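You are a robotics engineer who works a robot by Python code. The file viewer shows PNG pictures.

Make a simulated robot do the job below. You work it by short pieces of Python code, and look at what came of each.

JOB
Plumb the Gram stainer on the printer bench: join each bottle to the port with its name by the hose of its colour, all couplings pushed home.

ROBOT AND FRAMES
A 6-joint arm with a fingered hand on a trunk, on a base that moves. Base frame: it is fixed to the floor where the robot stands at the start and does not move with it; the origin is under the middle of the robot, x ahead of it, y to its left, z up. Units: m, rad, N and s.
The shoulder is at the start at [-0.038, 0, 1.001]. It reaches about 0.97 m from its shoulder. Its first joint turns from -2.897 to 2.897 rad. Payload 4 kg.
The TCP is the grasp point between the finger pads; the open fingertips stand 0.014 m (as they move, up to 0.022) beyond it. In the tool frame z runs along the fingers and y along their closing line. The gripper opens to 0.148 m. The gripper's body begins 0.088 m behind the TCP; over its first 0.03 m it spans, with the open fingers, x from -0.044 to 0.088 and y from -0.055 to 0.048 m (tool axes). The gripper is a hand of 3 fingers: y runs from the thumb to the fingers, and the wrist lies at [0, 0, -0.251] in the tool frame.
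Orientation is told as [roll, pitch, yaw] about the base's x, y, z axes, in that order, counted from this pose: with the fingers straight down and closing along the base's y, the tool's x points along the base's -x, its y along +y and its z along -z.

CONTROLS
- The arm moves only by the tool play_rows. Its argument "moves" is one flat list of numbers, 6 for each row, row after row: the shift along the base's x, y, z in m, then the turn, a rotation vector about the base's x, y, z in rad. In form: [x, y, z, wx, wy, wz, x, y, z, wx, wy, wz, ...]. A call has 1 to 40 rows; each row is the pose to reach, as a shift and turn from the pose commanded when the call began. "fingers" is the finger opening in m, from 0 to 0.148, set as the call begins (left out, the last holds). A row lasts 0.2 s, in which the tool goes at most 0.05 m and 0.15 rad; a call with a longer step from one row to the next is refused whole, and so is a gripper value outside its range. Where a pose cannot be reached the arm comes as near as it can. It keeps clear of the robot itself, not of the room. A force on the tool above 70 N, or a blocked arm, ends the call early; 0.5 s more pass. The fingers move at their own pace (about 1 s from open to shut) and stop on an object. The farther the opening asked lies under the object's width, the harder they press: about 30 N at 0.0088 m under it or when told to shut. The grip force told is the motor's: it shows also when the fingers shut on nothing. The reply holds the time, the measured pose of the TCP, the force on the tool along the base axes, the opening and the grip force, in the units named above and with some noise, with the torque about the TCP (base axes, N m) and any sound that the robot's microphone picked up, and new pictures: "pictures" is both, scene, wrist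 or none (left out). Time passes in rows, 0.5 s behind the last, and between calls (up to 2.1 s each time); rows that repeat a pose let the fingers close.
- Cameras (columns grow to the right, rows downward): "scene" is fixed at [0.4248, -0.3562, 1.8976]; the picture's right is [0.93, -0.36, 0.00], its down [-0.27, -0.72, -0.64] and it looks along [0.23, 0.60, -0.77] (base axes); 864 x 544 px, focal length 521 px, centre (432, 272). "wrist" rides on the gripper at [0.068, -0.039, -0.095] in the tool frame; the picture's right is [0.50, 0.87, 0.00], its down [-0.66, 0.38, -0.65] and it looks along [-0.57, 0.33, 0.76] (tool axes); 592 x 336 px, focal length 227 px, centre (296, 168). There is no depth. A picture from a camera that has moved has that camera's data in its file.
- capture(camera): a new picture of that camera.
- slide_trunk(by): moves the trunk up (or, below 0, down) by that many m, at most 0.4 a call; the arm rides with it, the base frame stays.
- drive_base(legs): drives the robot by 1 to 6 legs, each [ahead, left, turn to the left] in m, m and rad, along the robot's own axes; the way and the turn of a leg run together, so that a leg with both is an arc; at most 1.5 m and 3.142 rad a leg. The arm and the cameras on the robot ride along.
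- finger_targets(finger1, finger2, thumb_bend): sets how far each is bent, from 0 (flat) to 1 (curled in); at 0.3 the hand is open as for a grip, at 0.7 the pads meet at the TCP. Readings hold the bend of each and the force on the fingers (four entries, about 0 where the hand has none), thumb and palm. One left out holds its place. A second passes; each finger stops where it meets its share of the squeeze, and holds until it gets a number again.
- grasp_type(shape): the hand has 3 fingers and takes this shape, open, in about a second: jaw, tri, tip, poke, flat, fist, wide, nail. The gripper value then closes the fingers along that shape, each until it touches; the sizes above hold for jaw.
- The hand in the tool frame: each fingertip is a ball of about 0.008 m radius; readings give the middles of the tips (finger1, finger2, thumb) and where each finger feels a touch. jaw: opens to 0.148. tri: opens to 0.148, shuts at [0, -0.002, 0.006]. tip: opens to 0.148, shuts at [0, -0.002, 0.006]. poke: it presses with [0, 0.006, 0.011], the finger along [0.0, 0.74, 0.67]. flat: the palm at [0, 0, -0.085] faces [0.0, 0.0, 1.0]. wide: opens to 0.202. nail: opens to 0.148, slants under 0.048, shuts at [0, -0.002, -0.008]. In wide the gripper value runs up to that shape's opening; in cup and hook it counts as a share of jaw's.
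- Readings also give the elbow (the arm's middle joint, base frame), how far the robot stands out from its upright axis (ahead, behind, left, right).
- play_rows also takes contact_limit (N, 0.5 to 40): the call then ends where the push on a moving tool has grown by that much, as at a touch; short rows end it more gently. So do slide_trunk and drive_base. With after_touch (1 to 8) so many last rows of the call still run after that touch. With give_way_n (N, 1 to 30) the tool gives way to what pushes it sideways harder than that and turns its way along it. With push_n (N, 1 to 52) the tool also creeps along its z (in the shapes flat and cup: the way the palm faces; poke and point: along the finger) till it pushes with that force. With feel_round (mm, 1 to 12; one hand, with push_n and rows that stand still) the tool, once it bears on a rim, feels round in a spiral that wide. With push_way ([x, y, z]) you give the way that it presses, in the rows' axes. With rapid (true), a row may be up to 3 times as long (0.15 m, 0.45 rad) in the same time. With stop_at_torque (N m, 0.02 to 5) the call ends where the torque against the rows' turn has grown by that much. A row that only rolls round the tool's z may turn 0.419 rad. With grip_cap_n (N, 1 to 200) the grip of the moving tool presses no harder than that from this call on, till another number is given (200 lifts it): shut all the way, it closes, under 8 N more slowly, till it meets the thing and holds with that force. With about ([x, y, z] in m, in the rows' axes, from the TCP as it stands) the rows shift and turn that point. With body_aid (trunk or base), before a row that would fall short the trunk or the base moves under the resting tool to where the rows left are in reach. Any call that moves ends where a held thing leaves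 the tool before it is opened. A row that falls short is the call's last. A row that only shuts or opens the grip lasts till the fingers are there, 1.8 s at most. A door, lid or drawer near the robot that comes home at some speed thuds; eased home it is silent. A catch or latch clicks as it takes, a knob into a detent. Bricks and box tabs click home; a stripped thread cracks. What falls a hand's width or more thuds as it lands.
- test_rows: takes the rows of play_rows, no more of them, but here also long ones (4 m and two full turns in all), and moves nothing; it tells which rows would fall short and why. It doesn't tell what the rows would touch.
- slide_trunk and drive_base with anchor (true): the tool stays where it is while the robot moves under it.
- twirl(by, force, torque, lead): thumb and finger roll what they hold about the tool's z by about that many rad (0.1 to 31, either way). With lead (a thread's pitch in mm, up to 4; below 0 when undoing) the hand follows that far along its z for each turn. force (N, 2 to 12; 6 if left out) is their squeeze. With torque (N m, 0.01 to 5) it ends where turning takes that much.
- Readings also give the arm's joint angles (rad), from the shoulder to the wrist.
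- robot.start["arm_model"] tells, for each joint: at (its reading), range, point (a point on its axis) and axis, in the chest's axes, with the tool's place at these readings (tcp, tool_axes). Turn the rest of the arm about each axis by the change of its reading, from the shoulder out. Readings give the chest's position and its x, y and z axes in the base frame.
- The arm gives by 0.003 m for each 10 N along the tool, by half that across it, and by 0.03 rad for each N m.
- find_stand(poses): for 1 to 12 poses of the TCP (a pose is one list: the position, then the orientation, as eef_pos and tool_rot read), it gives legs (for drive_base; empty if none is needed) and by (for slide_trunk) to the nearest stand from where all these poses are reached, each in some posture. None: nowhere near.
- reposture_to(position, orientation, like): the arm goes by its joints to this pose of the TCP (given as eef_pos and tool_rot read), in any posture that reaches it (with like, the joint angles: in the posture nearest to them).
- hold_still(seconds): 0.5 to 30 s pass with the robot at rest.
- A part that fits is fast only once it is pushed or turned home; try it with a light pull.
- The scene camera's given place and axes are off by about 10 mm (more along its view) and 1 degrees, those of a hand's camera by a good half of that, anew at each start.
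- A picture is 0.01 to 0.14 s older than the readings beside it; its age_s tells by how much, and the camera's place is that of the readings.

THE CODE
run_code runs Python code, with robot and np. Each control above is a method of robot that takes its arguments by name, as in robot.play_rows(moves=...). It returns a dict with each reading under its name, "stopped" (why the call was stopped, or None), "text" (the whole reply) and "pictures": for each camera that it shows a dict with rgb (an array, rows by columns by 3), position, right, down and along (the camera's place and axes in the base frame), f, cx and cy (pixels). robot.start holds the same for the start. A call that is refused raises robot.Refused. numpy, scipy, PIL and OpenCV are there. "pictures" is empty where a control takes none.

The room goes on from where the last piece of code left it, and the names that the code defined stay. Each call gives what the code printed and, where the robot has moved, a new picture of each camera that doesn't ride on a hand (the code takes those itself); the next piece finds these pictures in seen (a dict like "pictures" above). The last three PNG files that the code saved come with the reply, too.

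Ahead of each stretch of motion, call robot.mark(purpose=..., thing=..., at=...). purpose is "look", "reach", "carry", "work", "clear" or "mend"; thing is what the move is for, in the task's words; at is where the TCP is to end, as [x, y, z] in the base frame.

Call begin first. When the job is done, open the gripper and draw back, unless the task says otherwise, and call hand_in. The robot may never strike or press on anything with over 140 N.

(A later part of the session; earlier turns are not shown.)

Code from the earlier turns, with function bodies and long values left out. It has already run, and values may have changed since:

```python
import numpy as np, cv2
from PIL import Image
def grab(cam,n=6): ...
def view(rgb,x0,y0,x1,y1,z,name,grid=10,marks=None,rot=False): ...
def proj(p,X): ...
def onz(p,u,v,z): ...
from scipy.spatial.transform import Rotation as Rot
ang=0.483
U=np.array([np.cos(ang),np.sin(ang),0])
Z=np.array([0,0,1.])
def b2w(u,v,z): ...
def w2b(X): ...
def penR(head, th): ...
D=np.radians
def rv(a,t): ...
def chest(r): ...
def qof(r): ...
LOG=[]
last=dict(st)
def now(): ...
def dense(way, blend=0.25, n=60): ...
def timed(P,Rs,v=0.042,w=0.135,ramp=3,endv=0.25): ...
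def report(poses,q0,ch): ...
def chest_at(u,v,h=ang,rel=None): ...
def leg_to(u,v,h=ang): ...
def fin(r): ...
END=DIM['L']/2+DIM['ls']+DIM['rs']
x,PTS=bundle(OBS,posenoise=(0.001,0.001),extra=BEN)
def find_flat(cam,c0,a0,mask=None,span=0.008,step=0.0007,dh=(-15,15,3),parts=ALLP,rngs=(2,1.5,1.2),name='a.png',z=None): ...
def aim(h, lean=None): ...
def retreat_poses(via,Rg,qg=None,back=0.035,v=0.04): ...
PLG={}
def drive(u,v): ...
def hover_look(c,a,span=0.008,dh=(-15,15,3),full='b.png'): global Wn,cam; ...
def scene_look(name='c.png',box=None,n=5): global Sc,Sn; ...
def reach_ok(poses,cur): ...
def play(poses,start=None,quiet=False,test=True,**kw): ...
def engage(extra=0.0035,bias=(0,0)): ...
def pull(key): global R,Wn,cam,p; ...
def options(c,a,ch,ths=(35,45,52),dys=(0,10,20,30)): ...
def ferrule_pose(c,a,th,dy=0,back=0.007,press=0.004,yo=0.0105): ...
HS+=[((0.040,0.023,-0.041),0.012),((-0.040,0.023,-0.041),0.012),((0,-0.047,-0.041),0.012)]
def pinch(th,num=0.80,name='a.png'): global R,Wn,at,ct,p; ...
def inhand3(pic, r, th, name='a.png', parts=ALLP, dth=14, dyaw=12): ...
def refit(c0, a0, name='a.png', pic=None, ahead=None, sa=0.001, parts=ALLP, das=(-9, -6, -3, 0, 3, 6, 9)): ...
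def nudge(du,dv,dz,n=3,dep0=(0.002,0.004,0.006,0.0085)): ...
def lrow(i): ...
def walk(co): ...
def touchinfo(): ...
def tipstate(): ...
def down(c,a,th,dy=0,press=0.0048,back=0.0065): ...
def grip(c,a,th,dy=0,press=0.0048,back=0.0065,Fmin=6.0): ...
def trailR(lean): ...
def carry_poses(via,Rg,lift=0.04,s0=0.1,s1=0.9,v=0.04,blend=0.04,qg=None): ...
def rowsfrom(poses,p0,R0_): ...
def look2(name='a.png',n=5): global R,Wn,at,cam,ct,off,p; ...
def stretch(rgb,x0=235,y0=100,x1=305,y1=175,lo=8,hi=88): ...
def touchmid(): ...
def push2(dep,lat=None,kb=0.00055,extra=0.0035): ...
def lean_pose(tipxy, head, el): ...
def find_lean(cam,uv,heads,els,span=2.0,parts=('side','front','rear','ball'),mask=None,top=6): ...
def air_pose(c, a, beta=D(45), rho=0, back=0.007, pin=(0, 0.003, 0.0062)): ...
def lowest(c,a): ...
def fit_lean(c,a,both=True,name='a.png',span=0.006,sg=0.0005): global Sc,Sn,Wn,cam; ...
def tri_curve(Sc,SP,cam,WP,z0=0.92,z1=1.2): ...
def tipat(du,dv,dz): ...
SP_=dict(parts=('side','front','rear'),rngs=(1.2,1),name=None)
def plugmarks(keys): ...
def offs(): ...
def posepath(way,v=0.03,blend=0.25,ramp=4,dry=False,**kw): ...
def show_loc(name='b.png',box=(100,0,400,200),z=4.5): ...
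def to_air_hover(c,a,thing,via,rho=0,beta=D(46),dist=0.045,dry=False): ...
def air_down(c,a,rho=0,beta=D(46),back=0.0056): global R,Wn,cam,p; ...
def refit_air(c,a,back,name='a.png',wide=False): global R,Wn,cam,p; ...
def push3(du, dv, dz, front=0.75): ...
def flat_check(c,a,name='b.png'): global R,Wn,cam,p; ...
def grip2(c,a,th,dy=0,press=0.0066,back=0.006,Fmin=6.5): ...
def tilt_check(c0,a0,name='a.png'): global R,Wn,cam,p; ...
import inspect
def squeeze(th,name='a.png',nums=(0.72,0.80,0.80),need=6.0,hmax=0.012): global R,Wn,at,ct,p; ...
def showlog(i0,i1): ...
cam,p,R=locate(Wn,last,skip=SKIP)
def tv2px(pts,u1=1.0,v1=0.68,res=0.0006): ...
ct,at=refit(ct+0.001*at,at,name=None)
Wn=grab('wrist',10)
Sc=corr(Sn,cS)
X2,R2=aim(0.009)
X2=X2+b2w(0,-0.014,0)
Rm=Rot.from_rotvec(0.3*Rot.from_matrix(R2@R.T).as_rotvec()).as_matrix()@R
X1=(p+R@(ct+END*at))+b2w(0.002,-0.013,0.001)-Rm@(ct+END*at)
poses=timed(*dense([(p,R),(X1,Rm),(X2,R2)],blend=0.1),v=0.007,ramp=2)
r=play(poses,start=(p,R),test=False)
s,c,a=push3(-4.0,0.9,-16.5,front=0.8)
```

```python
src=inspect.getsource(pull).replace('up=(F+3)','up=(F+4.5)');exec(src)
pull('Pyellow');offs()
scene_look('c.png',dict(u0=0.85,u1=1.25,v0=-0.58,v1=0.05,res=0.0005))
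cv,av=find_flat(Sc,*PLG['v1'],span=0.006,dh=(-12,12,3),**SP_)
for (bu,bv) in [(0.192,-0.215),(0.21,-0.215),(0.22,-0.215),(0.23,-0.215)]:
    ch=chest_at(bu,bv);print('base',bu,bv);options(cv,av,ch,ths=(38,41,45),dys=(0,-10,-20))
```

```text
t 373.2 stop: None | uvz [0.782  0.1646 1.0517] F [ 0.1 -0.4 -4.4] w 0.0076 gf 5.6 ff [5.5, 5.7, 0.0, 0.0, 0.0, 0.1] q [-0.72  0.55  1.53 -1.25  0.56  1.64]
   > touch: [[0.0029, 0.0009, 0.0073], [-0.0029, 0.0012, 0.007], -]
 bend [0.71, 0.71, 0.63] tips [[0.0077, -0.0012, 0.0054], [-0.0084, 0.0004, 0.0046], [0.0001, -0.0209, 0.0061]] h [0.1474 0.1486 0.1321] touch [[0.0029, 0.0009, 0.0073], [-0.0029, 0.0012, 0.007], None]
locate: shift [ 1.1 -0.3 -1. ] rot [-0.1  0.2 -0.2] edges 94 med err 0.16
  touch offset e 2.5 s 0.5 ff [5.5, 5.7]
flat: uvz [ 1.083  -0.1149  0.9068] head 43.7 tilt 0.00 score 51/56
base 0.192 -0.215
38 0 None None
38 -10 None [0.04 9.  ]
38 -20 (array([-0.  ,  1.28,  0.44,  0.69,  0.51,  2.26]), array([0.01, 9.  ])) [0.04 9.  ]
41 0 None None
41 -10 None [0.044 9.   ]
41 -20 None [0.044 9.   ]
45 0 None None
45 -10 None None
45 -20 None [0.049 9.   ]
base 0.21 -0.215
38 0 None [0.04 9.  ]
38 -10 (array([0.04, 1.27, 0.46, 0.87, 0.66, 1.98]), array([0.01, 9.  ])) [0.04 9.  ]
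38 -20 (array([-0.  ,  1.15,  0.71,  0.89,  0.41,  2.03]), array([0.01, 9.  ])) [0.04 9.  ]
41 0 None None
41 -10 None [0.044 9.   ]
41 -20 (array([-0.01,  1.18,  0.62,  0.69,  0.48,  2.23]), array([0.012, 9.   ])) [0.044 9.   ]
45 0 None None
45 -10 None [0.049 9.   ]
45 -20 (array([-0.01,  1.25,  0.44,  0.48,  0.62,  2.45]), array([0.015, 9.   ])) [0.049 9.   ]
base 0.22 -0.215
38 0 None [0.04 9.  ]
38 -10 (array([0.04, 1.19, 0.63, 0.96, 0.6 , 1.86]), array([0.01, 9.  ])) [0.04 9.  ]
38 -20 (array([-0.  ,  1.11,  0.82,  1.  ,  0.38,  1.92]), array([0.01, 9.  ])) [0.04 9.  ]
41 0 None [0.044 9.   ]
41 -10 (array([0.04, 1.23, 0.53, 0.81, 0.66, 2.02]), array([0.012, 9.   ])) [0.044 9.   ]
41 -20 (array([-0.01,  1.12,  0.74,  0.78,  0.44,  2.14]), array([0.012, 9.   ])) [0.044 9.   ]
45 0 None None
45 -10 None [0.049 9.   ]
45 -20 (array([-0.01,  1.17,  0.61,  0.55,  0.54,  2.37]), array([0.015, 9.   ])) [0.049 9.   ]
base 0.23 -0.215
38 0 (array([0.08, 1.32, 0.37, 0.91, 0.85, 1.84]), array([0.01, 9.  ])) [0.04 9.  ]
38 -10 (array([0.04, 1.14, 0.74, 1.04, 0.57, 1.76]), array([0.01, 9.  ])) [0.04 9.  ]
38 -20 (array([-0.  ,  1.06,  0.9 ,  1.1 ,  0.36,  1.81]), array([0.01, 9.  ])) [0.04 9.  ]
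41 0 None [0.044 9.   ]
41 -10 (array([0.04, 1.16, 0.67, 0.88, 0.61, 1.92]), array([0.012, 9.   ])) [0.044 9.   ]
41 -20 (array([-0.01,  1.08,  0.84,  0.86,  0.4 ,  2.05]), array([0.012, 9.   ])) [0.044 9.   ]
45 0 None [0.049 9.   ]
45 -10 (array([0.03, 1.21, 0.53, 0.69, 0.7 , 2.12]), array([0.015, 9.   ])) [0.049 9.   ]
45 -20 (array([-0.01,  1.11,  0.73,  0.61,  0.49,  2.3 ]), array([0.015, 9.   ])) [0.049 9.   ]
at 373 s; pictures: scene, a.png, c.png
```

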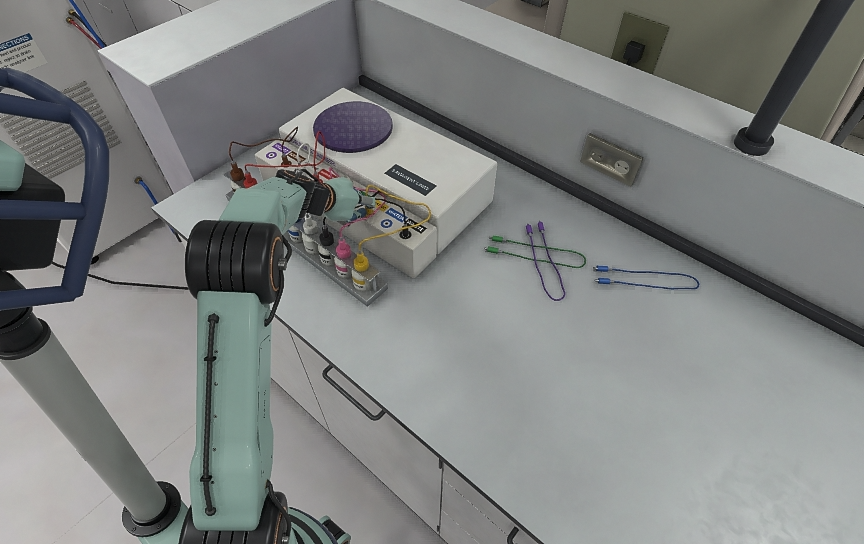

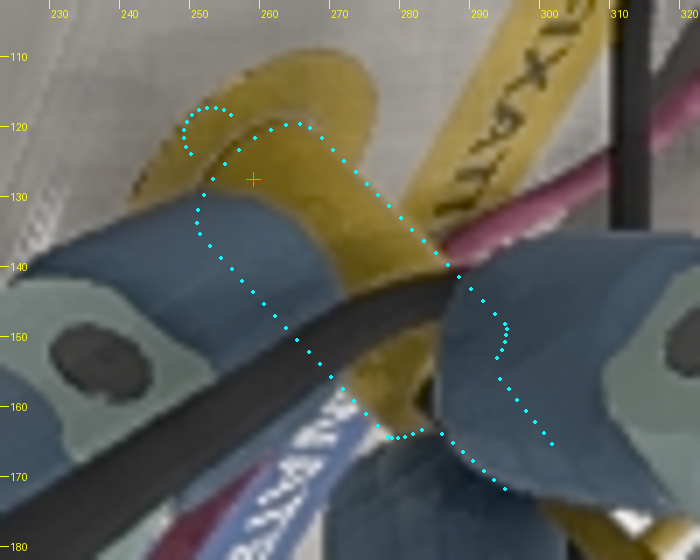

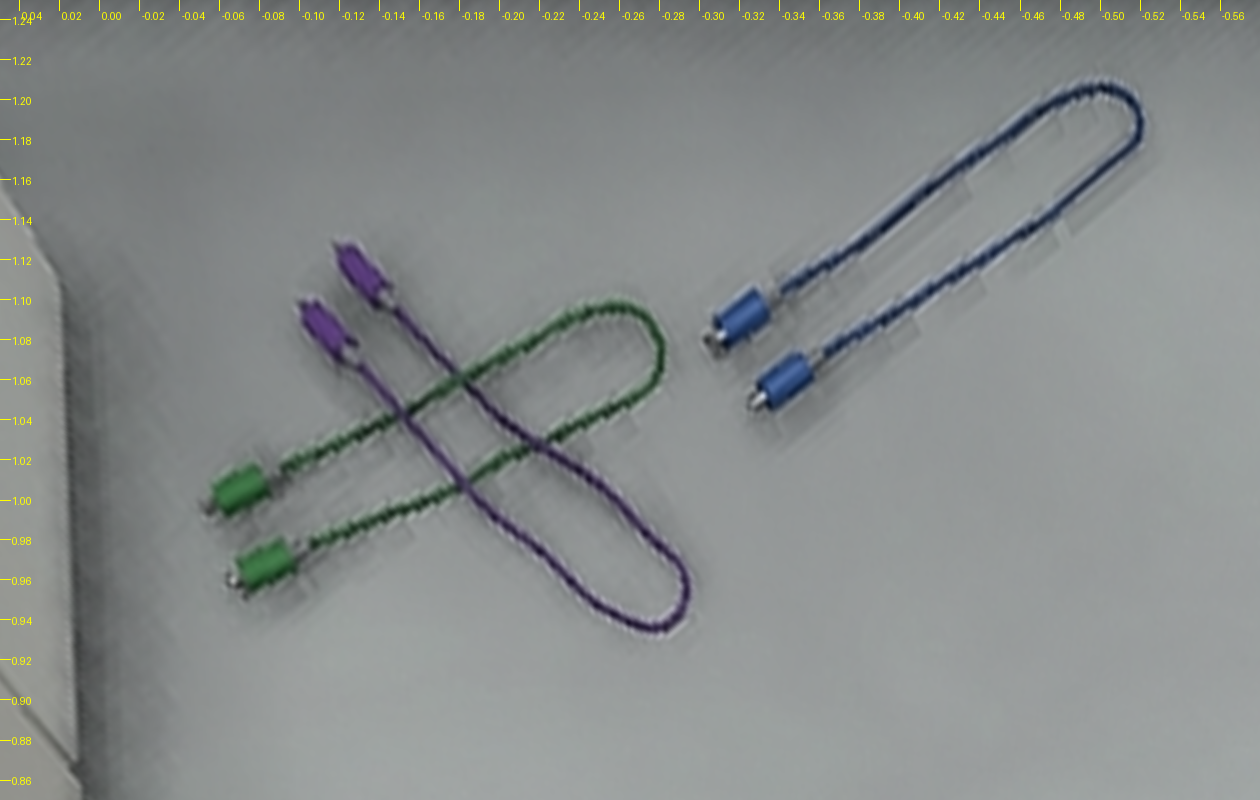

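```python
print(robot.start.get('stands out'),sorted({tuple(r_['stands out']) for r_,w_ in LOG if 'stands out' in r_})[:4])
print([ (r_['clock'],w2b(np.r_[r_['robot x, y, heading'][:2],0]).round(3)[:2].tolist()) for k,(r_,w_) in enumerate(LOG) if k==0 or r_['robot x, y, heading']!=LOG[k-1][0]['robot x, y, heading']][::1][:40:1].__len__())
def rpy(Rm):
    R0=np.array([[-1,0,0],[0,1,0],[0,0,-1.]]);return Rot.from_matrix(Rm@R0.T).as_euler('xyz')
print(rpy(R),last['tool_rot'])
for th,dy in ((45,0),(45,-12),(42,-12),(42,-6)):
    Xg,Rg=ferrule_pose(cv,av,D(th),D(dy));t=robot.find_stand(poses=[list(Xg)+list(rpy(Rg))]);print(th,dy,t['text'][:300].replace('\n',' | '))
print(HS)
view(robot.start['pictures']['scene']['rgb'],0,200,520,544,2.2,'a.png',grid=40)
```

```text
[0.352, 0.316, 0.33, 0.26] [(0.35, 0.284, 0.33, 0.26), (0.351, 0.284, 0.331, 0.26), (0.356, 0.283, 0.43, 0.26), (0.356, 0.283, 0.431, 0.26)]
32
[ 0.8354  0.0329 -1.0358] [0.836, 0.033, -1.036]
45 0 legs: None | by: None
45 -12 legs: None | by: None
42 -12 legs: None | by: None
42 -6 legs: None | by: None
[((0, -0.03, -0.098), 0.021), ((0.026, 0.018, -0.098), 0.021), ((-0.026, 0.018, -0.098), 0.021), ((0, 0, -0.115), 0.045), ((0.072, -0.041, -0.102), 0.024), ((0, 0, -0.17), 0.042), ((0, 0, -0.21), 0.05), ((0, 0, -0.251), 0.065), ((0.04, 0.023, -0.041), 0.012), ((-0.04, 0.023, -0.041), 0.012), ((0, -0.047, -0.041), 0.012)]
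at 373 s; pictures: scene, a.png
```

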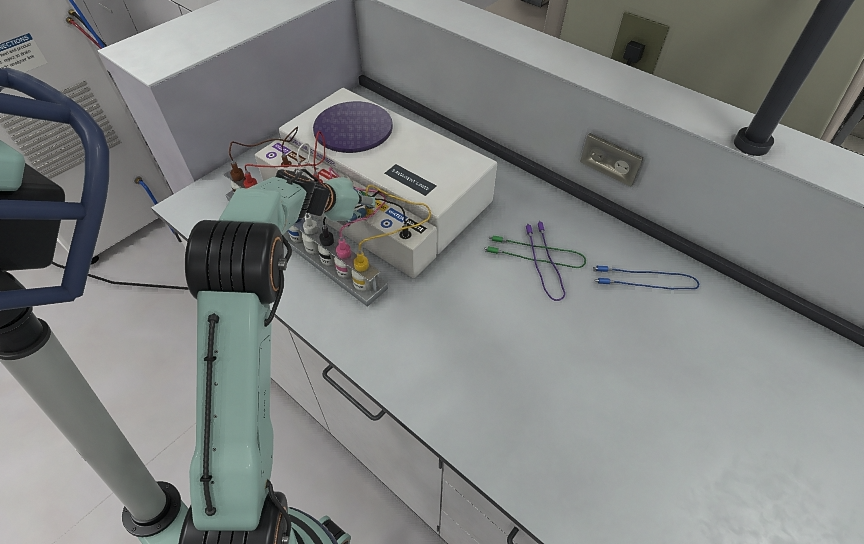

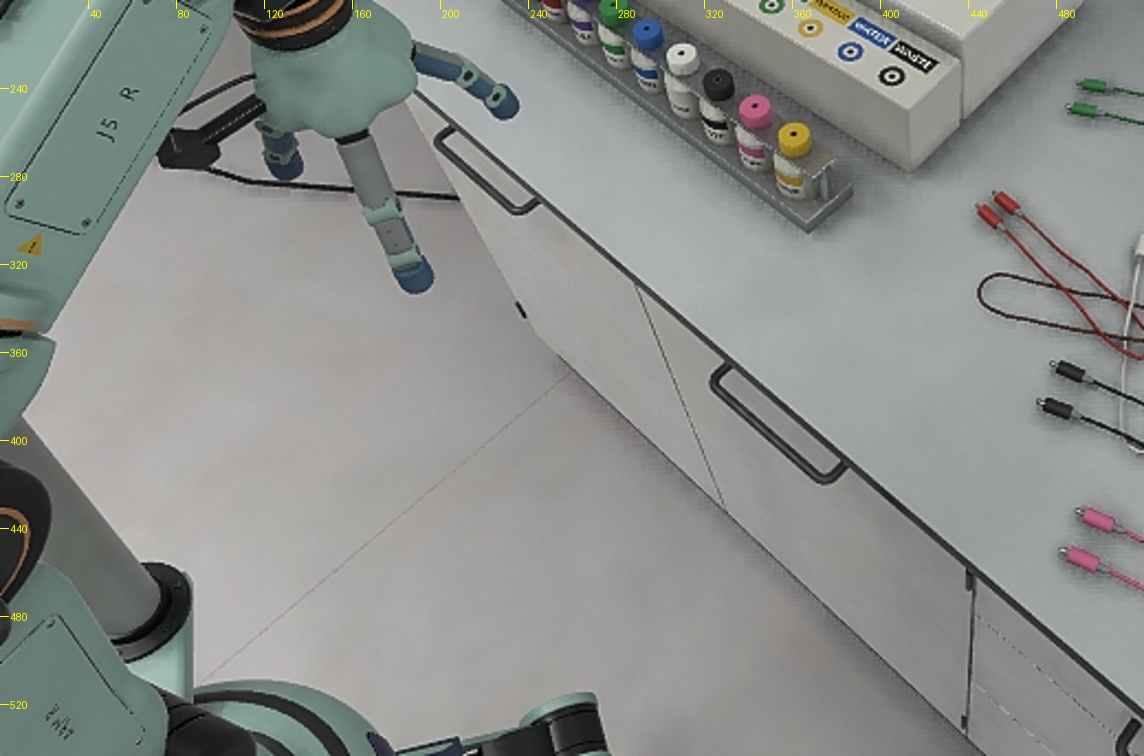

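```python
x_,y_,t_=last['robot x, y, heading']
for uu in (1.04,1.06,1.08,1.10,1.12,1.14):
    Rg=penR(0,D(45));Xg=b2w(uu,-0.2,0.915);t=robot.find_stand(poses=[list(Xg)+list(rpy(Rg))]);L_=t.get('legs');s=''
    if L_:
        xx=np.array([x_,y_,0]);hh=t_
        for l in L_: xx=xx+rv(Z,hh+l[2]/2)@np.array([l[0],l[1],0]);hh+=l[2]
        s=(w2b(xx).round(3),round(hh-ang,2))
    print(uu,t['text'][:200].replace('\n',' | '),s)
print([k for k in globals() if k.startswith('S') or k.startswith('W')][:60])
```

```text
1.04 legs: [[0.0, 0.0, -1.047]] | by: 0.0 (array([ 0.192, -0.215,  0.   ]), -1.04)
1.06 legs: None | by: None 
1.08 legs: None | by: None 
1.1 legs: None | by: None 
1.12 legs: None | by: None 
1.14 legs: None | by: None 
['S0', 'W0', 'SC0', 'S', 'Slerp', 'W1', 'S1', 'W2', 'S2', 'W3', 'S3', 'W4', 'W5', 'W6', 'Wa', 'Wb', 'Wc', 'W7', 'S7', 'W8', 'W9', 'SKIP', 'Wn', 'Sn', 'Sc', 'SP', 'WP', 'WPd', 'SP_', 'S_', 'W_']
at 373 s; pictures: scene
```

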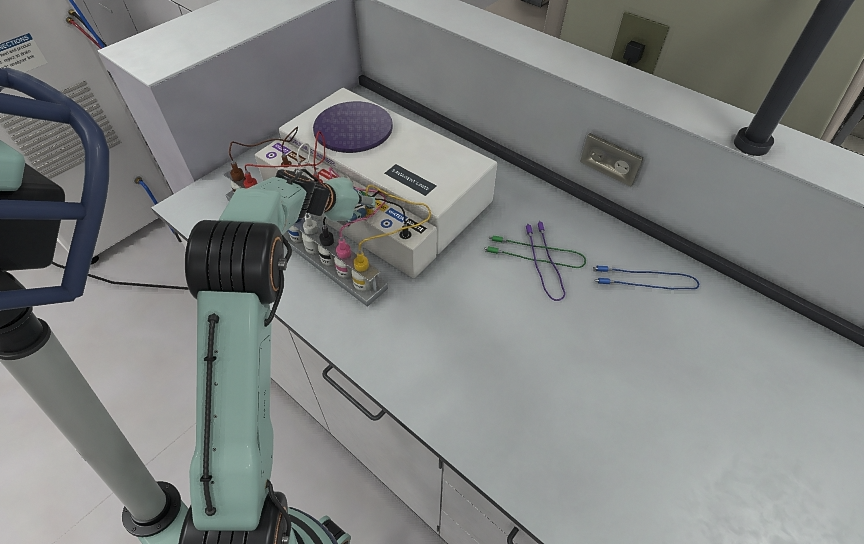

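```python
for px in ((282,497),(240,445),(295,530)):
    print(px,[ (z_,(w2b(onz(Sc,px[0],px[1],z_))-[0.16,0.224,0]).round(3)[:2].tolist()) for z_ in (0.1,0.25,0.4,0.55)])
for px in ((248,352),(330,431),(440,533)):
    print('cabinet foot',px,[ (z_,w2b(onz(Sc,px[0],px[1],z_)).round(3)[:2].tolist()) for z_ in (0.0,0.1)])
for sh,th,dy in ((0.028,42,-12),(0.028,45,-12),(0.028,45,-18),(0.028,42,-6),(0.018,42,-12)):
    Xg,Rg=ferrule_pose(cv,av,D(th),D(dy));Xg=Xg-sh*U;Xh=Xg-0.04*Rg[:,2]+0.006*Z
    try:
        poses=retreat_poses([b2w(0.70,0.12,1.19),b2w(0.80,-0.08,1.19),Xh+0.07*Z-0.04*av,Xh,Xg],Rg,back=0.04);print(sh,th,dy,end=' ');ok,Q=report(poses[3:],qof(last),chest(last));print(ok,reach_ok(poses,(p,R)))
    except Exception as e_: print(sh,th,dy,'x',e_)
```

```text
(282, 497) [(0.1, [0.112, -0.057]), (0.25, [0.107, -0.114]), (0.4, [0.103, -0.171]), (0.55, [0.099, -0.227])]
(240, 445) [(0.1, [0.129, 0.188]), (0.25, [0.123, 0.111]), (0.4, [0.118, 0.033]), (0.55, [0.112, -0.044])]
(295, 530) [(0.1, [0.074, -0.166]), (0.25, [0.073, -0.213]), (0.4, [0.072, -0.261]), (0.55, [0.071, -0.308])]
cabinet foot (248, 352) [(0.0, [0.553, 0.755]), (0.1, [0.536, 0.688])]
cabinet foot (330, 431) [(0.0, [0.542, 0.25]), (0.1, [0.525, 0.21])]
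cabinet foot (440, 533) [(0.0, [0.539, -0.284]), (0.1, [0.522, -0.296])]
0.028 42 -12 rows 27 err 0.0000 margin [2.09 0.86 0.54 1.63 1.39 0.93] min|j6| 0.61 maxstep 0.13 clear 0.013 (part 9,row 26) qend [0.03 1.2  0.58 0.77 0.62 2.07]
True True
0.028 45 -12 rows 27 err 0.0000 margin [2.09 0.81 0.4  1.63 1.29 0.78] min|j6| 0.61 maxstep 0.13 clear 0.015 (part 9,row 26) qend [0.02 1.25 0.43 0.62 0.71 2.22]
True True
0.028 45 -18 rows 27 err 0.0000 margin [2.09 0.88 0.56 1.63 1.4  0.69] min|j6| 0.57 maxstep 0.13 clear 0.015 (part 9,row 26) qend [-0.    1.18  0.6   0.59  0.57  2.31]
True True
0.028 42 -6 rows 27 err 0.0000 margin [2.09 0.71 0.23 1.63 1.18 0.91] min|j6| 0.61 maxstep 0.14 clear 0.013 (part 9,row 26) qend [0.05 1.35 0.26 0.72 0.82 2.1 ]
True True
0.018 42 -12 rows 27 err 0.0000 margin [2.09 0.76 0.33 1.63 1.3  0.81] min|j6| 0.61 maxstep 0.13 clear 0.013 (part 9,row 26) qend [0.03 1.3  0.36 0.68 0.71 2.19]
True True
at 373 s; pictures: scene
```

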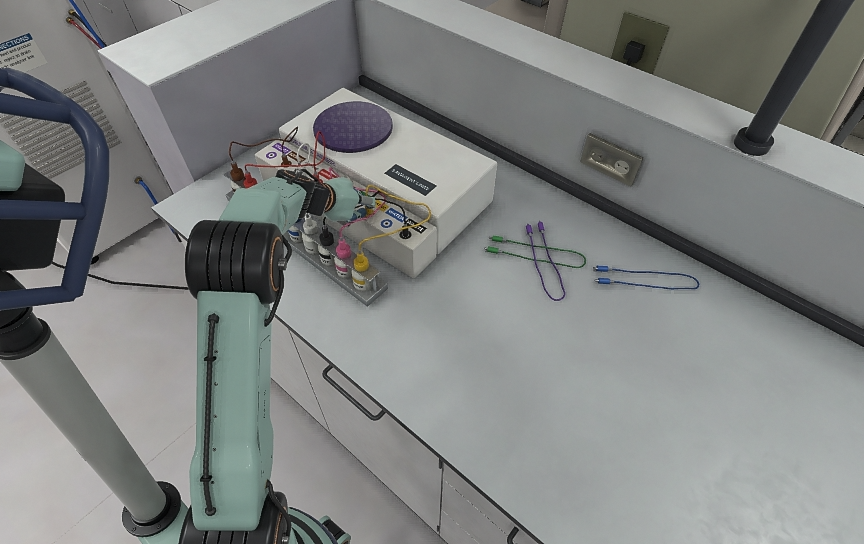

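```python
prev=None
for k,(r_,w_) in enumerate(LOG):
    b=np.array(r_['robot x, y, heading'])
    if prev is None or np.abs(b-prev).max()>0.01:
        print(k,r_['clock'],'dt',None if k==0 else round(r_['clock']-LOG[k-1][0]['clock'],1),w2b(np.r_[b[:2],0]).round(3)[:2],'hd %.3f'%(b[2]-ang),r_['stands out'],r_['stopped'],[l for l in r_['text'].split('\n') if ':' not in l or len(l)>150][:3]);prev=b
print(min((r_['stands out'][0],k) for k,(r_,w_) in enumerate(LOG)))
ims=[]
for nm in ('S0','S1','S2','S3','S7'):
    s_=globals()[nm]
    if isinstance(s_,dict) and 'rgb' in s_: ims.append(s_['rgb'][300:544,0:480]);print(nm)
while len(ims)%2: ims.append(ims[0]*0)
Image.fromarray(np.vstack([np.hstack(ims[i:i+2]) for i in range(0,len(ims),2)])).resize((1440,int(1.5*244*len(ims)/2))).save('a.png')
```

```text
0 2.0 dt None [-0.001  0.001] hd -0.483 [0.35, 0.284, 0.33, 0.26] None []
1 4.3 dt 2.3 [ 0.163 -0.221] hd 0.009 [0.351, 0.284, 0.331, 0.26] None []
29 59.7 dt 2.4 [0.161 0.001] hd 0.004 [0.565, 0.283, 0.331, 0.26] None []
41 75.7 dt 2.9 [ 0.158 -0.244] hd 0.005 [0.563, 0.283, 0.33, 0.26] None []
51 97.2 dt 4.1 [ 0.162 -0.055] hd 0.006 [0.356, 0.283, 0.431, 0.26] None []
109 223.5 dt 6.5 [0.161 0.224] hd 0.009 [0.405, 0.283, 0.329, 0.26] None []
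168 335.0 dt 4.6 [ 0.192 -0.215] hd 0.011 [0.632, 0.283, 0.329, 0.4] None []
(0.35, 0)
S1
S2
S3
S7
at 373 s; pictures: a.png
```

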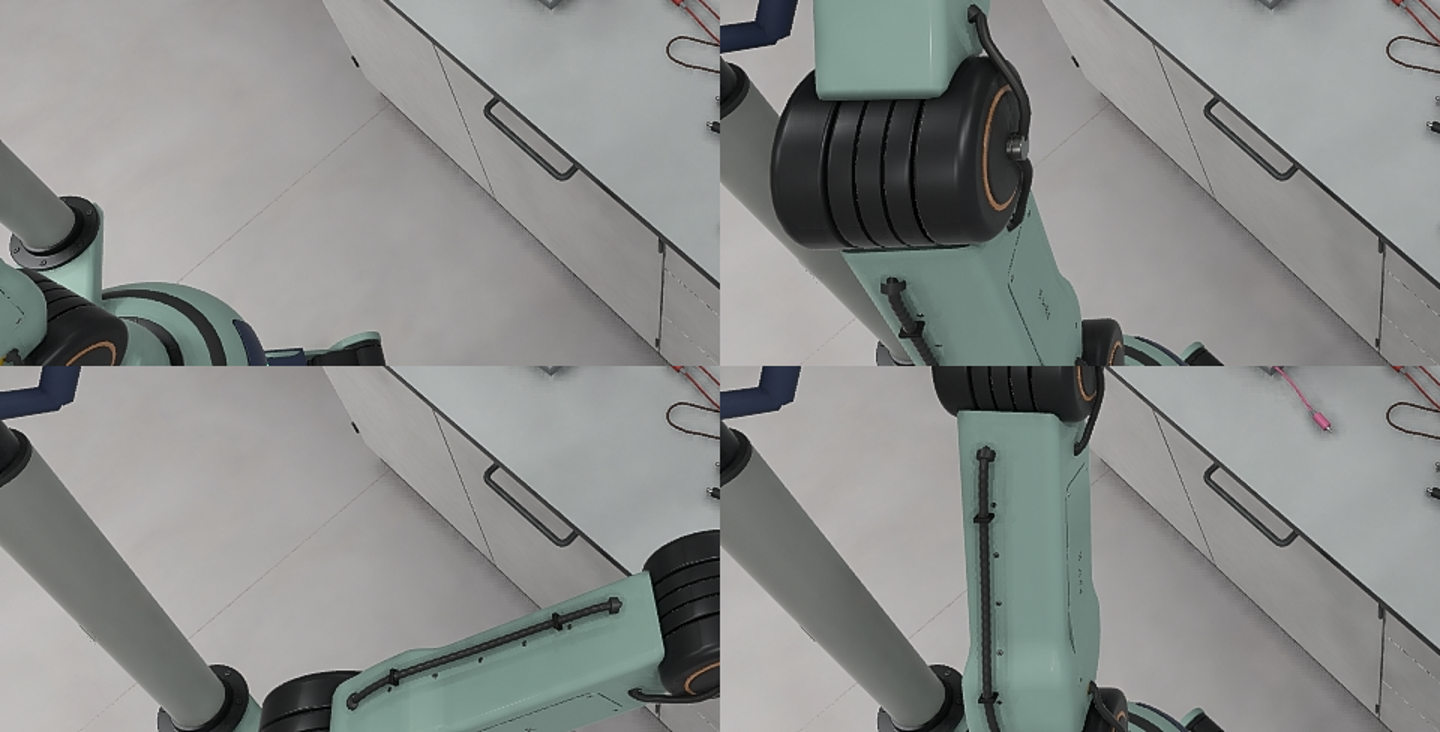

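```python
TH,DY=D(45),D(-8)
Xg,Rg=ferrule_pose(cv,av,TH,DY);Xh=Xg-0.04*Rg[:,2]+0.006*Z;leg=leg_to(0.245,-0.215);print(leg)
Xs=Xh-0.053*U+0.01*Z
poses=retreat_poses([b2w(0.70,0.13,1.18),b2w(0.77,-0.03,1.21),b2w(0.92,-0.16,1.08),Xs],Rg,back=0.04);ok,Q=report(poses[3:]+[(Xg-0.053*U,Rg)],qof(last),chest(last));print(ok,reach_ok(poses+[(Xg-0.053*U,Rg)],(p,R)))
if ok:
    robot.mark(purpose='reach',thing='coupling of the violet hose',at=Xg.tolist())
    r=play(poses,start=(p,R),fingers=0.026)
    if not r['stopped']:
        t0=r['clock'];r=drive(0.245,-0.215);print('dt',r['clock']-t0,w2b(np.r_[r['robot x, y, heading'][:2],0]),r['robot x, y, heading'][2]-ang);print(r['text'][-400:])
        c,a=hover_look(cv,av,span=0.01)
```

```text
[0.05288466021228914, -0.0005601859763813233, 0.0]
rows 27 err 0.0000 margin [2.08 0.94 0.67 1.63 1.35 1.02] min|j6| 0.61 maxstep 0.21 clear 0.015 (part 9,row 26) qend [0.04 1.12 0.71 0.79 0.66 1.98]
True True
t 379.3 stop: None | uvz [ 0.9913 -0.1442  0.9623] F [-0.1 -0.   0.1] w 0.026 gf 0.0 ff [0.1, 0.0, 0.0, 0.1, 0.0, 0.1] q [0.06 0.96 0.91 0.84 0.65 1.9 ]
t 380.8 stop: None | uvz [ 1.0422 -0.1441  0.9636] F [ 0.4  0.6 -0.4] w 0.026 gf 0.1 ff [0.0, 0.1, 0.0, 0.1, 0.1, 0.1] q [0.06 0.96 0.92 0.85 0.64 1.9 ]
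dt 1.5 [ 0.2484 -0.213   0.    ] 0.0050000000000000044
 0.0111, 0.0063], [0.0001, -0.0209, 0.0061]]
joint angles: [0.063, 0.958, 0.0, 0.916, 0.846, 0.644, 1.897]
elbow: [0.6133, 0.0596, 1.2531]
trunk travel left (down, up): [-0.267, 0.049]
robot x, y, heading: [0.3189, -0.0733, 0.488]
stands out: [0.825, 0.283, 0.33, 0.26]
chest position: [0.2698, -0.1009, 1.1214]
chest axes: [[0.8723, 0.4687, -0.1394], [-0.4733, 0.8809, 0.0], [0.1228, 0.066, 0.9902]]
flat: uvz [ 1.0815 -0.1082  0.9067] head 42.1 tilt -0.01 score 61/67
at 381 s; pictures: scene, a.png, b.png
```

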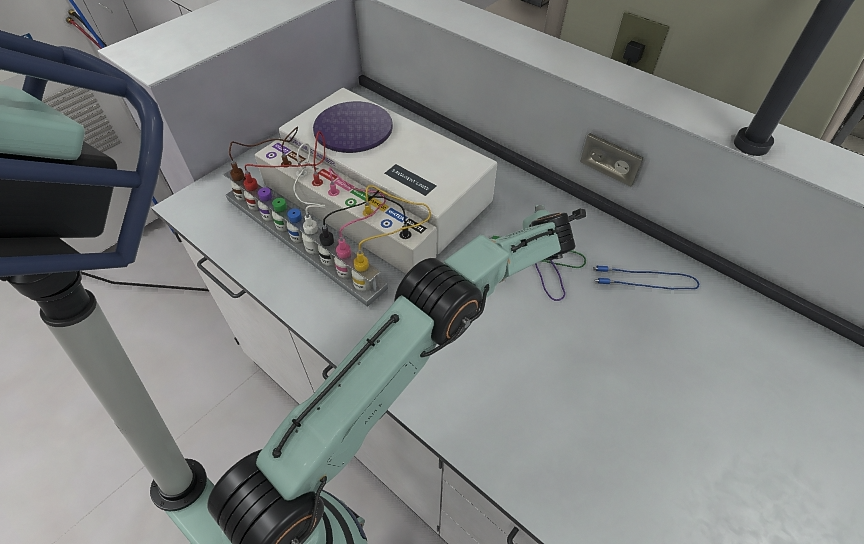

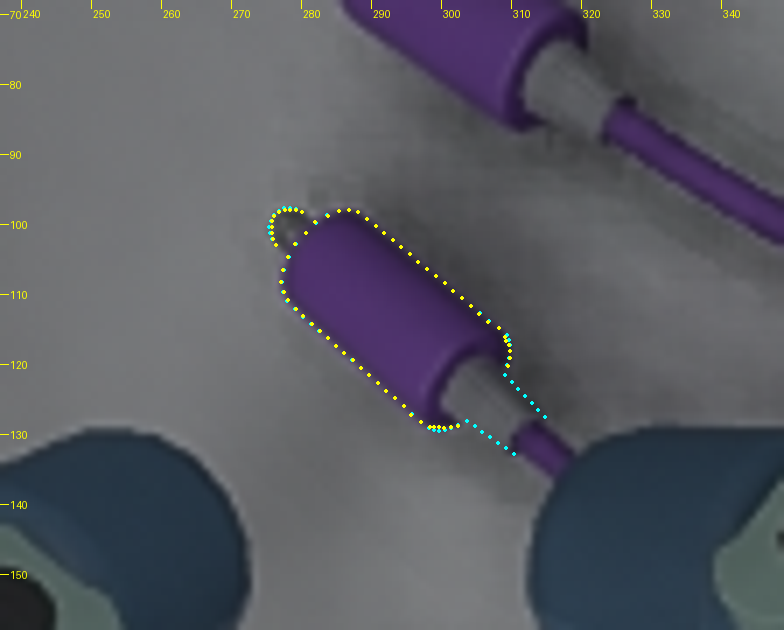

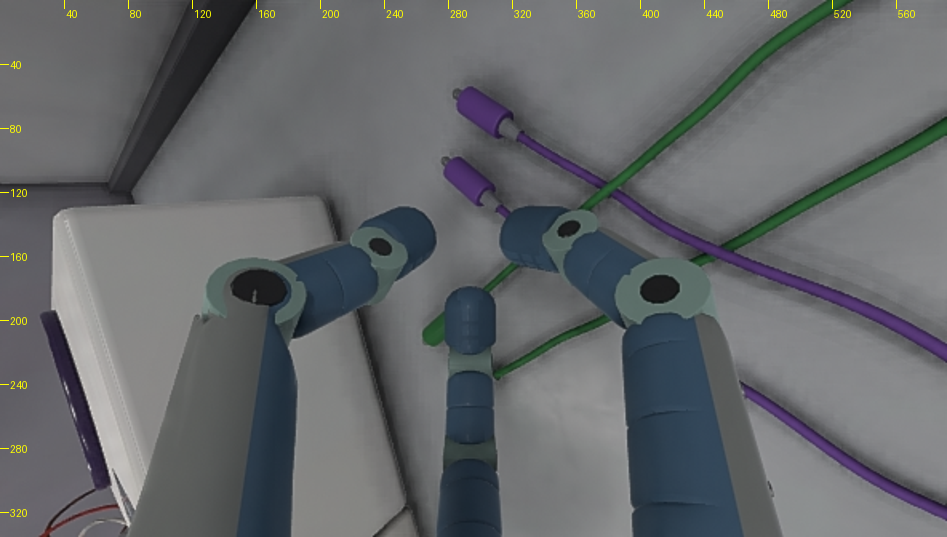

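```python
Wn=grab('wrist',10);g=(255*(Wn['rgb']/255.)**0.6).astype(np.uint8)
view(g,340,80,520,200,6,'a.png',grid=20)
s0=robot.start['pictures']['scene']['rgb'];SS=np.mean([globals()[n]['rgb'].astype(float) for n in ('S0','S1','S2') if isinstance(globals()[n],dict) and 'rgb' in globals()[n]]+[s0.astype(float)],0).astype(np.uint8)
view(SS,515,225,575,280,16,'b.png',grid=10)
for n in ('W0','W1','W2','W3','W4','W5','W6','Wa','Wb','Wc','W7','W8','W9'):
    w_=globals()[n]
    if isinstance(w_,dict) and 'rgb' in w_:
        X_=b2w(1.03,-0.18,0.903);d_=X_-w_['position'];print(n,proj(w_,X_).round(0),round(np.linalg.norm(d_),2),round(d_@w_['along'],2))
```

```text
W0 [223. 238.] 0.94 0.85
W1 [230. 213.] 1.0 0.95
W2 [162. 167.] 0.91 0.78
W3 [-516. 1504.] 0.49 -0.07
W4 [-174.  958.] 0.48 -0.11
W5 [-157.  934.] 0.48 -0.12
W6 [-143.  920.] 0.48 -0.12
Wa [-142.  917.] 0.48 -0.12
Wb [-136.  906.] 0.48 -0.12
Wc [-454. 1268.] 0.49 -0.08
W7 [323. 206.] 0.62 0.61
W8 [318. 209.] 0.62 0.6
W9 [317. 209.] 0.61 0.6
at 381 s; pictures: a.png, b.png
```

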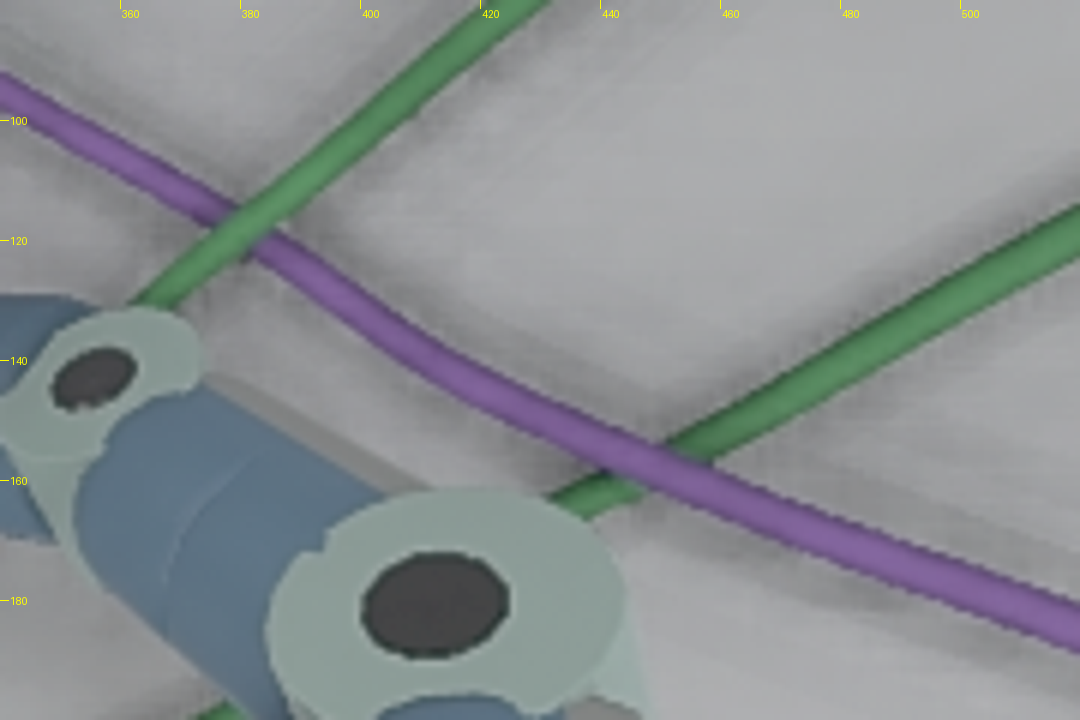

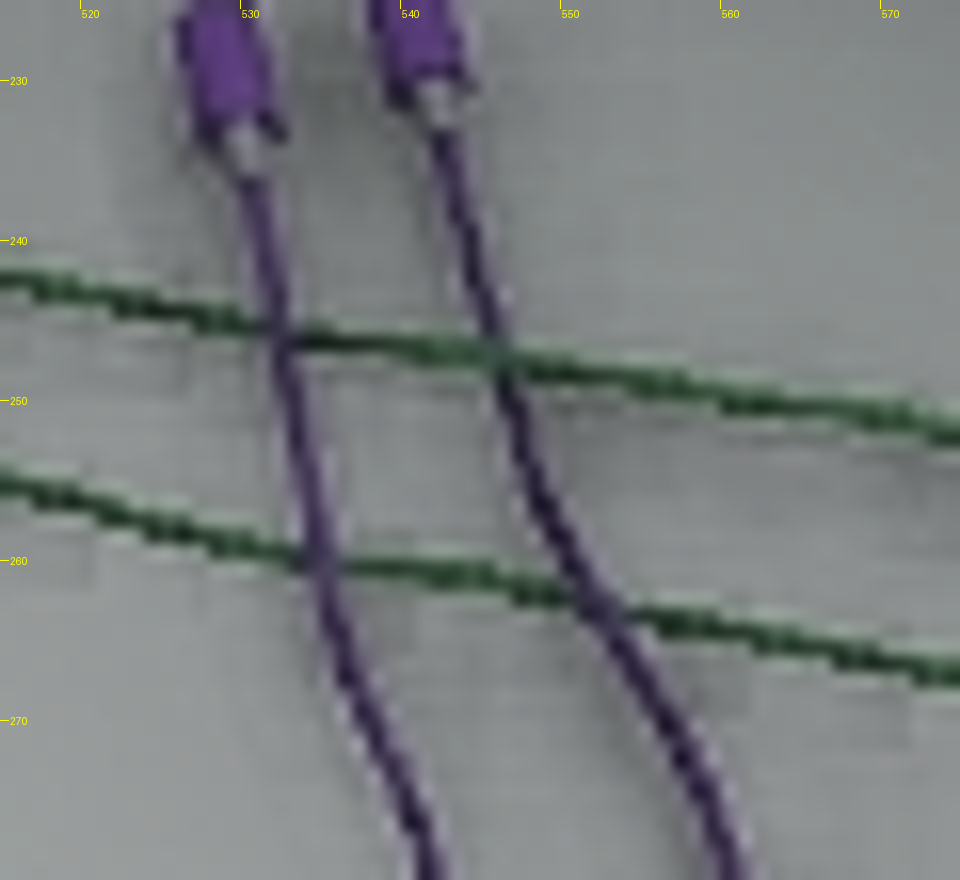

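```python
options(c,a,chest(last),ths=(45,),dys=(0,-4,-8))
ok=grip2(c,a,D(45),D(-4),press=0.0068,back=0.006);print(ok)
```

```text
45 0 (array([0.05, 1.19, 0.56, 0.78, 0.79, 1.93]), array([0.015, 9.   ])) [0.049 8.   ]
45 -4 (array([0.04, 1.14, 0.68, 0.79, 0.69, 1.95]), array([0.015, 8.   ])) [0.049 8.   ]
45 -8 (array([0.02, 1.1 , 0.76, 0.79, 0.6 , 1.99]), array([0.015, 8.   ])) [0.049 8.   ]
t 382.4 stop: None | uvz [ 1.0656 -0.1227  0.9159] F [-1.8 -1.7  8.2] w 0.0259 gf 0.1 ff [4.3, 3.2, 0.1, 0.0, 0.0, 0.1] q [0.04 1.15 0.65 0.78 0.7  1.97]
   > touch: [[0.0169, 0.0124, 0.012], [-0.0183, 0.0133, 0.012], -]
 bend [0.65, 0.65, 0.63] tips [[0.0165, 0.0078, 0.0051], [-0.0165, 0.0078, 0.0053], [0.0001, -0.0209, 0.0061]] h [0.0067 0.0067 0.0263] touch [[0.0169, 0.0124, 0.012], [-0.0183, 0.0133, 0.012], None]
flat: uvz [ 1.0819 -0.1086  0.9065] head 42.6 tilt -0.02 score 48/67
  shoulder ahead of tips 10.9 mm, lateral -0.8 mm
t 383.7 stop: None | uvz [ 1.0667 -0.1221  0.9147] F [-0.1  0.5  5.4] w 0.0119 gf 5.3 ff [6.2, 4.7, 0.1, 0.0, 0.1, 0.0] q [0.04 1.16 0.64 0.78 0.7  1.98]
   > touch: [[0.008, 0.0044, 0.0124], [-0.0002, 0.0062, 0.0083], -]
 bend [0.67, 0.71, 0.63] tips [[0.0121, 0.0021, 0.0072], [-0.0047, 0.0055, 0.0054], [0.0001, -0.0209, 0.0061]] h [0.0081 0.007  0.0252] touch [[0.008, 0.0044, 0.0124], [-0.0002, 0.0062, 0.0083], None]
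t 384.7 stop: None | uvz [ 1.0652 -0.1213  0.9116] F [ 0.5 -0.1  0.6] w 0.0079 gf 6.6 ff [7.0, 6.4, 0.1, 0.2, 0.0, 0.0] q [0.04 1.16 0.64 0.77 0.71 1.98]
   > touch: [[0.0054, -0.0002, 0.005], [-0.0009, 0.0002, 0.0047], -]
 bend [0.7, 0.72, 0.63] tips [[0.0108, -0.0013, 0.0046], [-0.0061, 0.0008, 0.0031], [0.0001, -0.0209, 0.0061]] h [0.0092 0.0089 0.022 ] touch [[0.0054, -0.0002, 0.005], [-0.0009, 0.0002, 0.0047], None]
in hand c [-0.0024 -0.014   0.0188] a [-0.1964 -0.6818  0.7047] angle 44.1 rear ahead of tips 0.0084 axis off [-0.0006  0.0005  0.0003] edges 37.6 end [-0.0067 -0.029   0.0344]
  touch offset e 0.9 s 0.5 ff [7.0, 6.4]
True
at 385 s; pictures: scene, b.png, a.png
```

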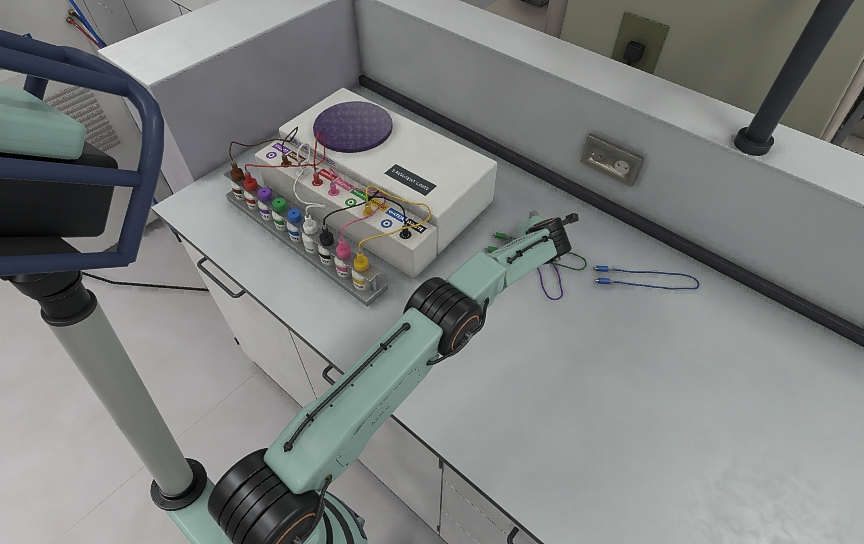

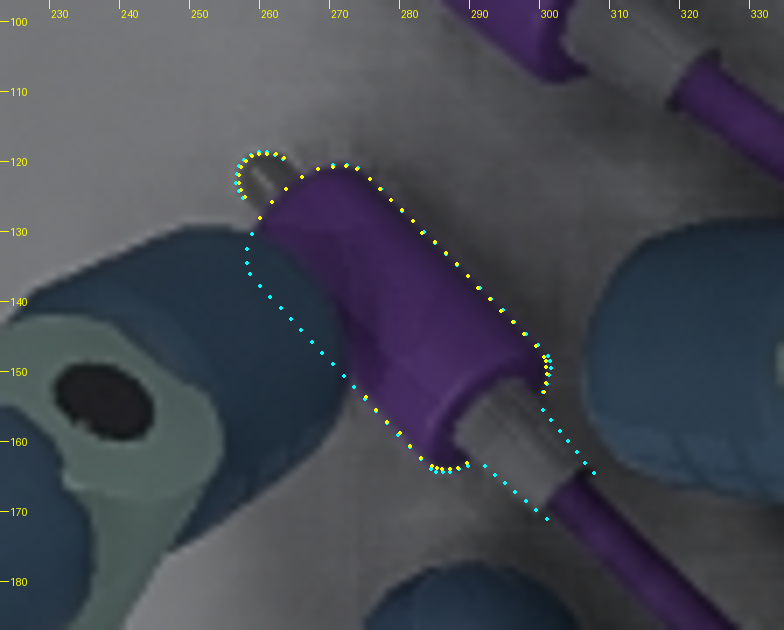

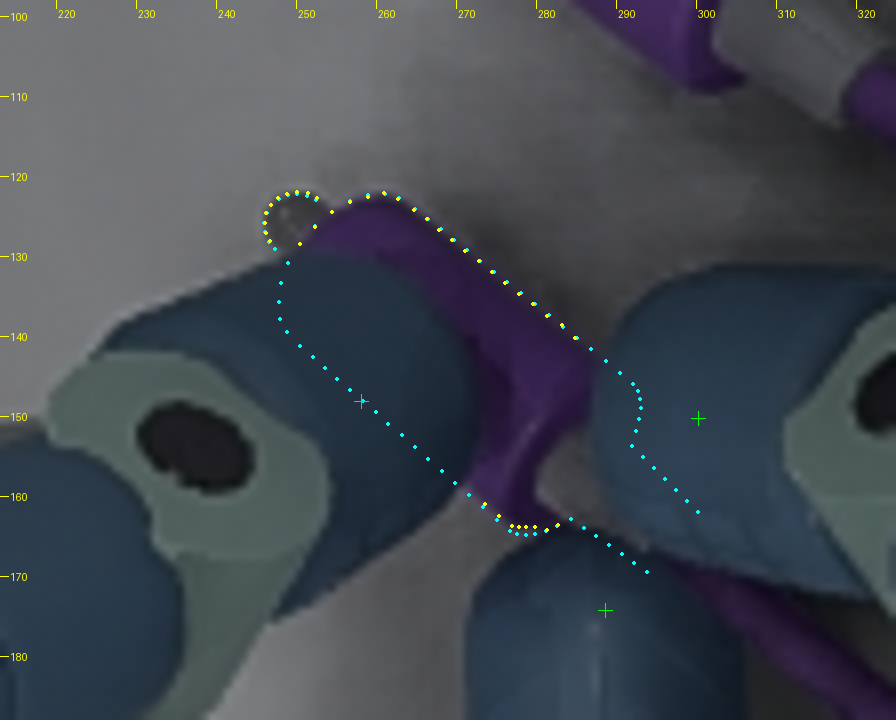

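```python
H=PTS['Cviolet'];Rt=trailR(186)
via=[b2w(1.03,-0.15,1.08),b2w(0.96,-0.17,1.28),b2w(0.90,-0.175,1.37),b2w(0.82,-0.17,1.40)]
poses,cur=carry_poses(via,Rt,lift=0.04,s0=0.1,s1=1.0,v=0.036,blend=0.05);ok,Q=report(poses[1:],qof(last),chest(last));print(ok,reach_ok(poses,cur));print(Q[::3].round(2))
```

```text
rows 24 err 0.0000 margin [2.8  0.94 0.63 2.11 1.07 0.98] min|j6| 0.72 maxstep 0.10 clear 0.037 (part 8,row 0) qend [-0.06 -0.01  1.28  0.03  0.94  0.23]
True True
[[ 0.03  1.11  0.66  0.76  0.72  2.  ]
 [ 0.05  0.89  0.85  0.72  0.74  1.96]
 [ 0.06  0.71  0.95  0.6   0.77  1.68]
 [ 0.05  0.59  0.99  0.49  0.81  1.4 ]
 [ 0.04  0.48  1.01  0.38  0.84  1.13]
 [ 0.02  0.38  1.03  0.27  0.87  0.84]
 [-0.01  0.25  1.08  0.15  0.9   0.55]
 [-0.05  0.06  1.22  0.05  0.94  0.29]]
at 385 s; pictures: scene
```

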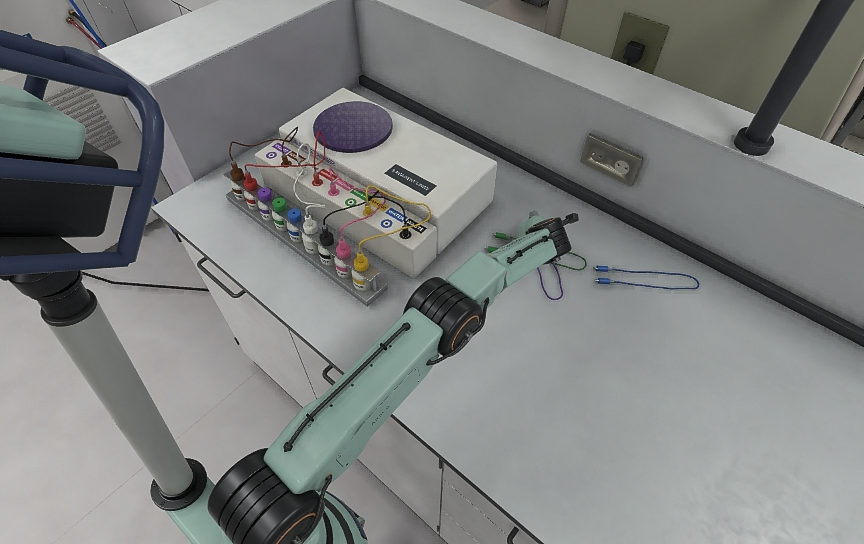

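```python
robot.mark(purpose='carry',thing='violet coupling to the cap of the violet bottle',at=(H+0.06*Z).tolist())
r=play(poses,start=cur);fin(r);offs()
Wn=grab('wrist',4);p,R=now();ct,at=refit(ct,at,name='a.png');view(Wn['rgb'],0,0,592,336,1.6,'b.png',grid=40)
```

```text
t 390.2 stop: None | uvz [ 0.8213 -0.1693  1.4009] F [ 0.1  0.  -1.2] w 0.0084 gf 6.4 ff [6.5, 6.2, 0.0, 0.1, 0.1, 0.0] q [-0.06  0.    1.25  0.03  0.96  0.23]
   > touch: [[0.0053, 0.0001, 0.0058], [-0.0013, 0.0009, 0.0051], -]
 bend [0.7, 0.72, 0.63] tips [[0.0112, -0.0003, 0.0055], [-0.0057, 0.0006, 0.0019], [0.0001, -0.0209, 0.0061]] h [0.4989 0.4988 0.4824] touch [[0.0053, 0.0001, 0.0058], [-0.0013, 0.0009, 0.0051], None]
  touch offset e 1.5 s 1.0 ff [6.5, 6.2]
in hand c [-0.0015 -0.0145  0.0176] a [-0.1629 -0.7393  0.6534] angle 48.5 rear ahead of tips 0.0081 pivot moved [ 0.2  0.7 -0.2] score 29.5
at 392 s; pictures: scene, a.png, b.png
```

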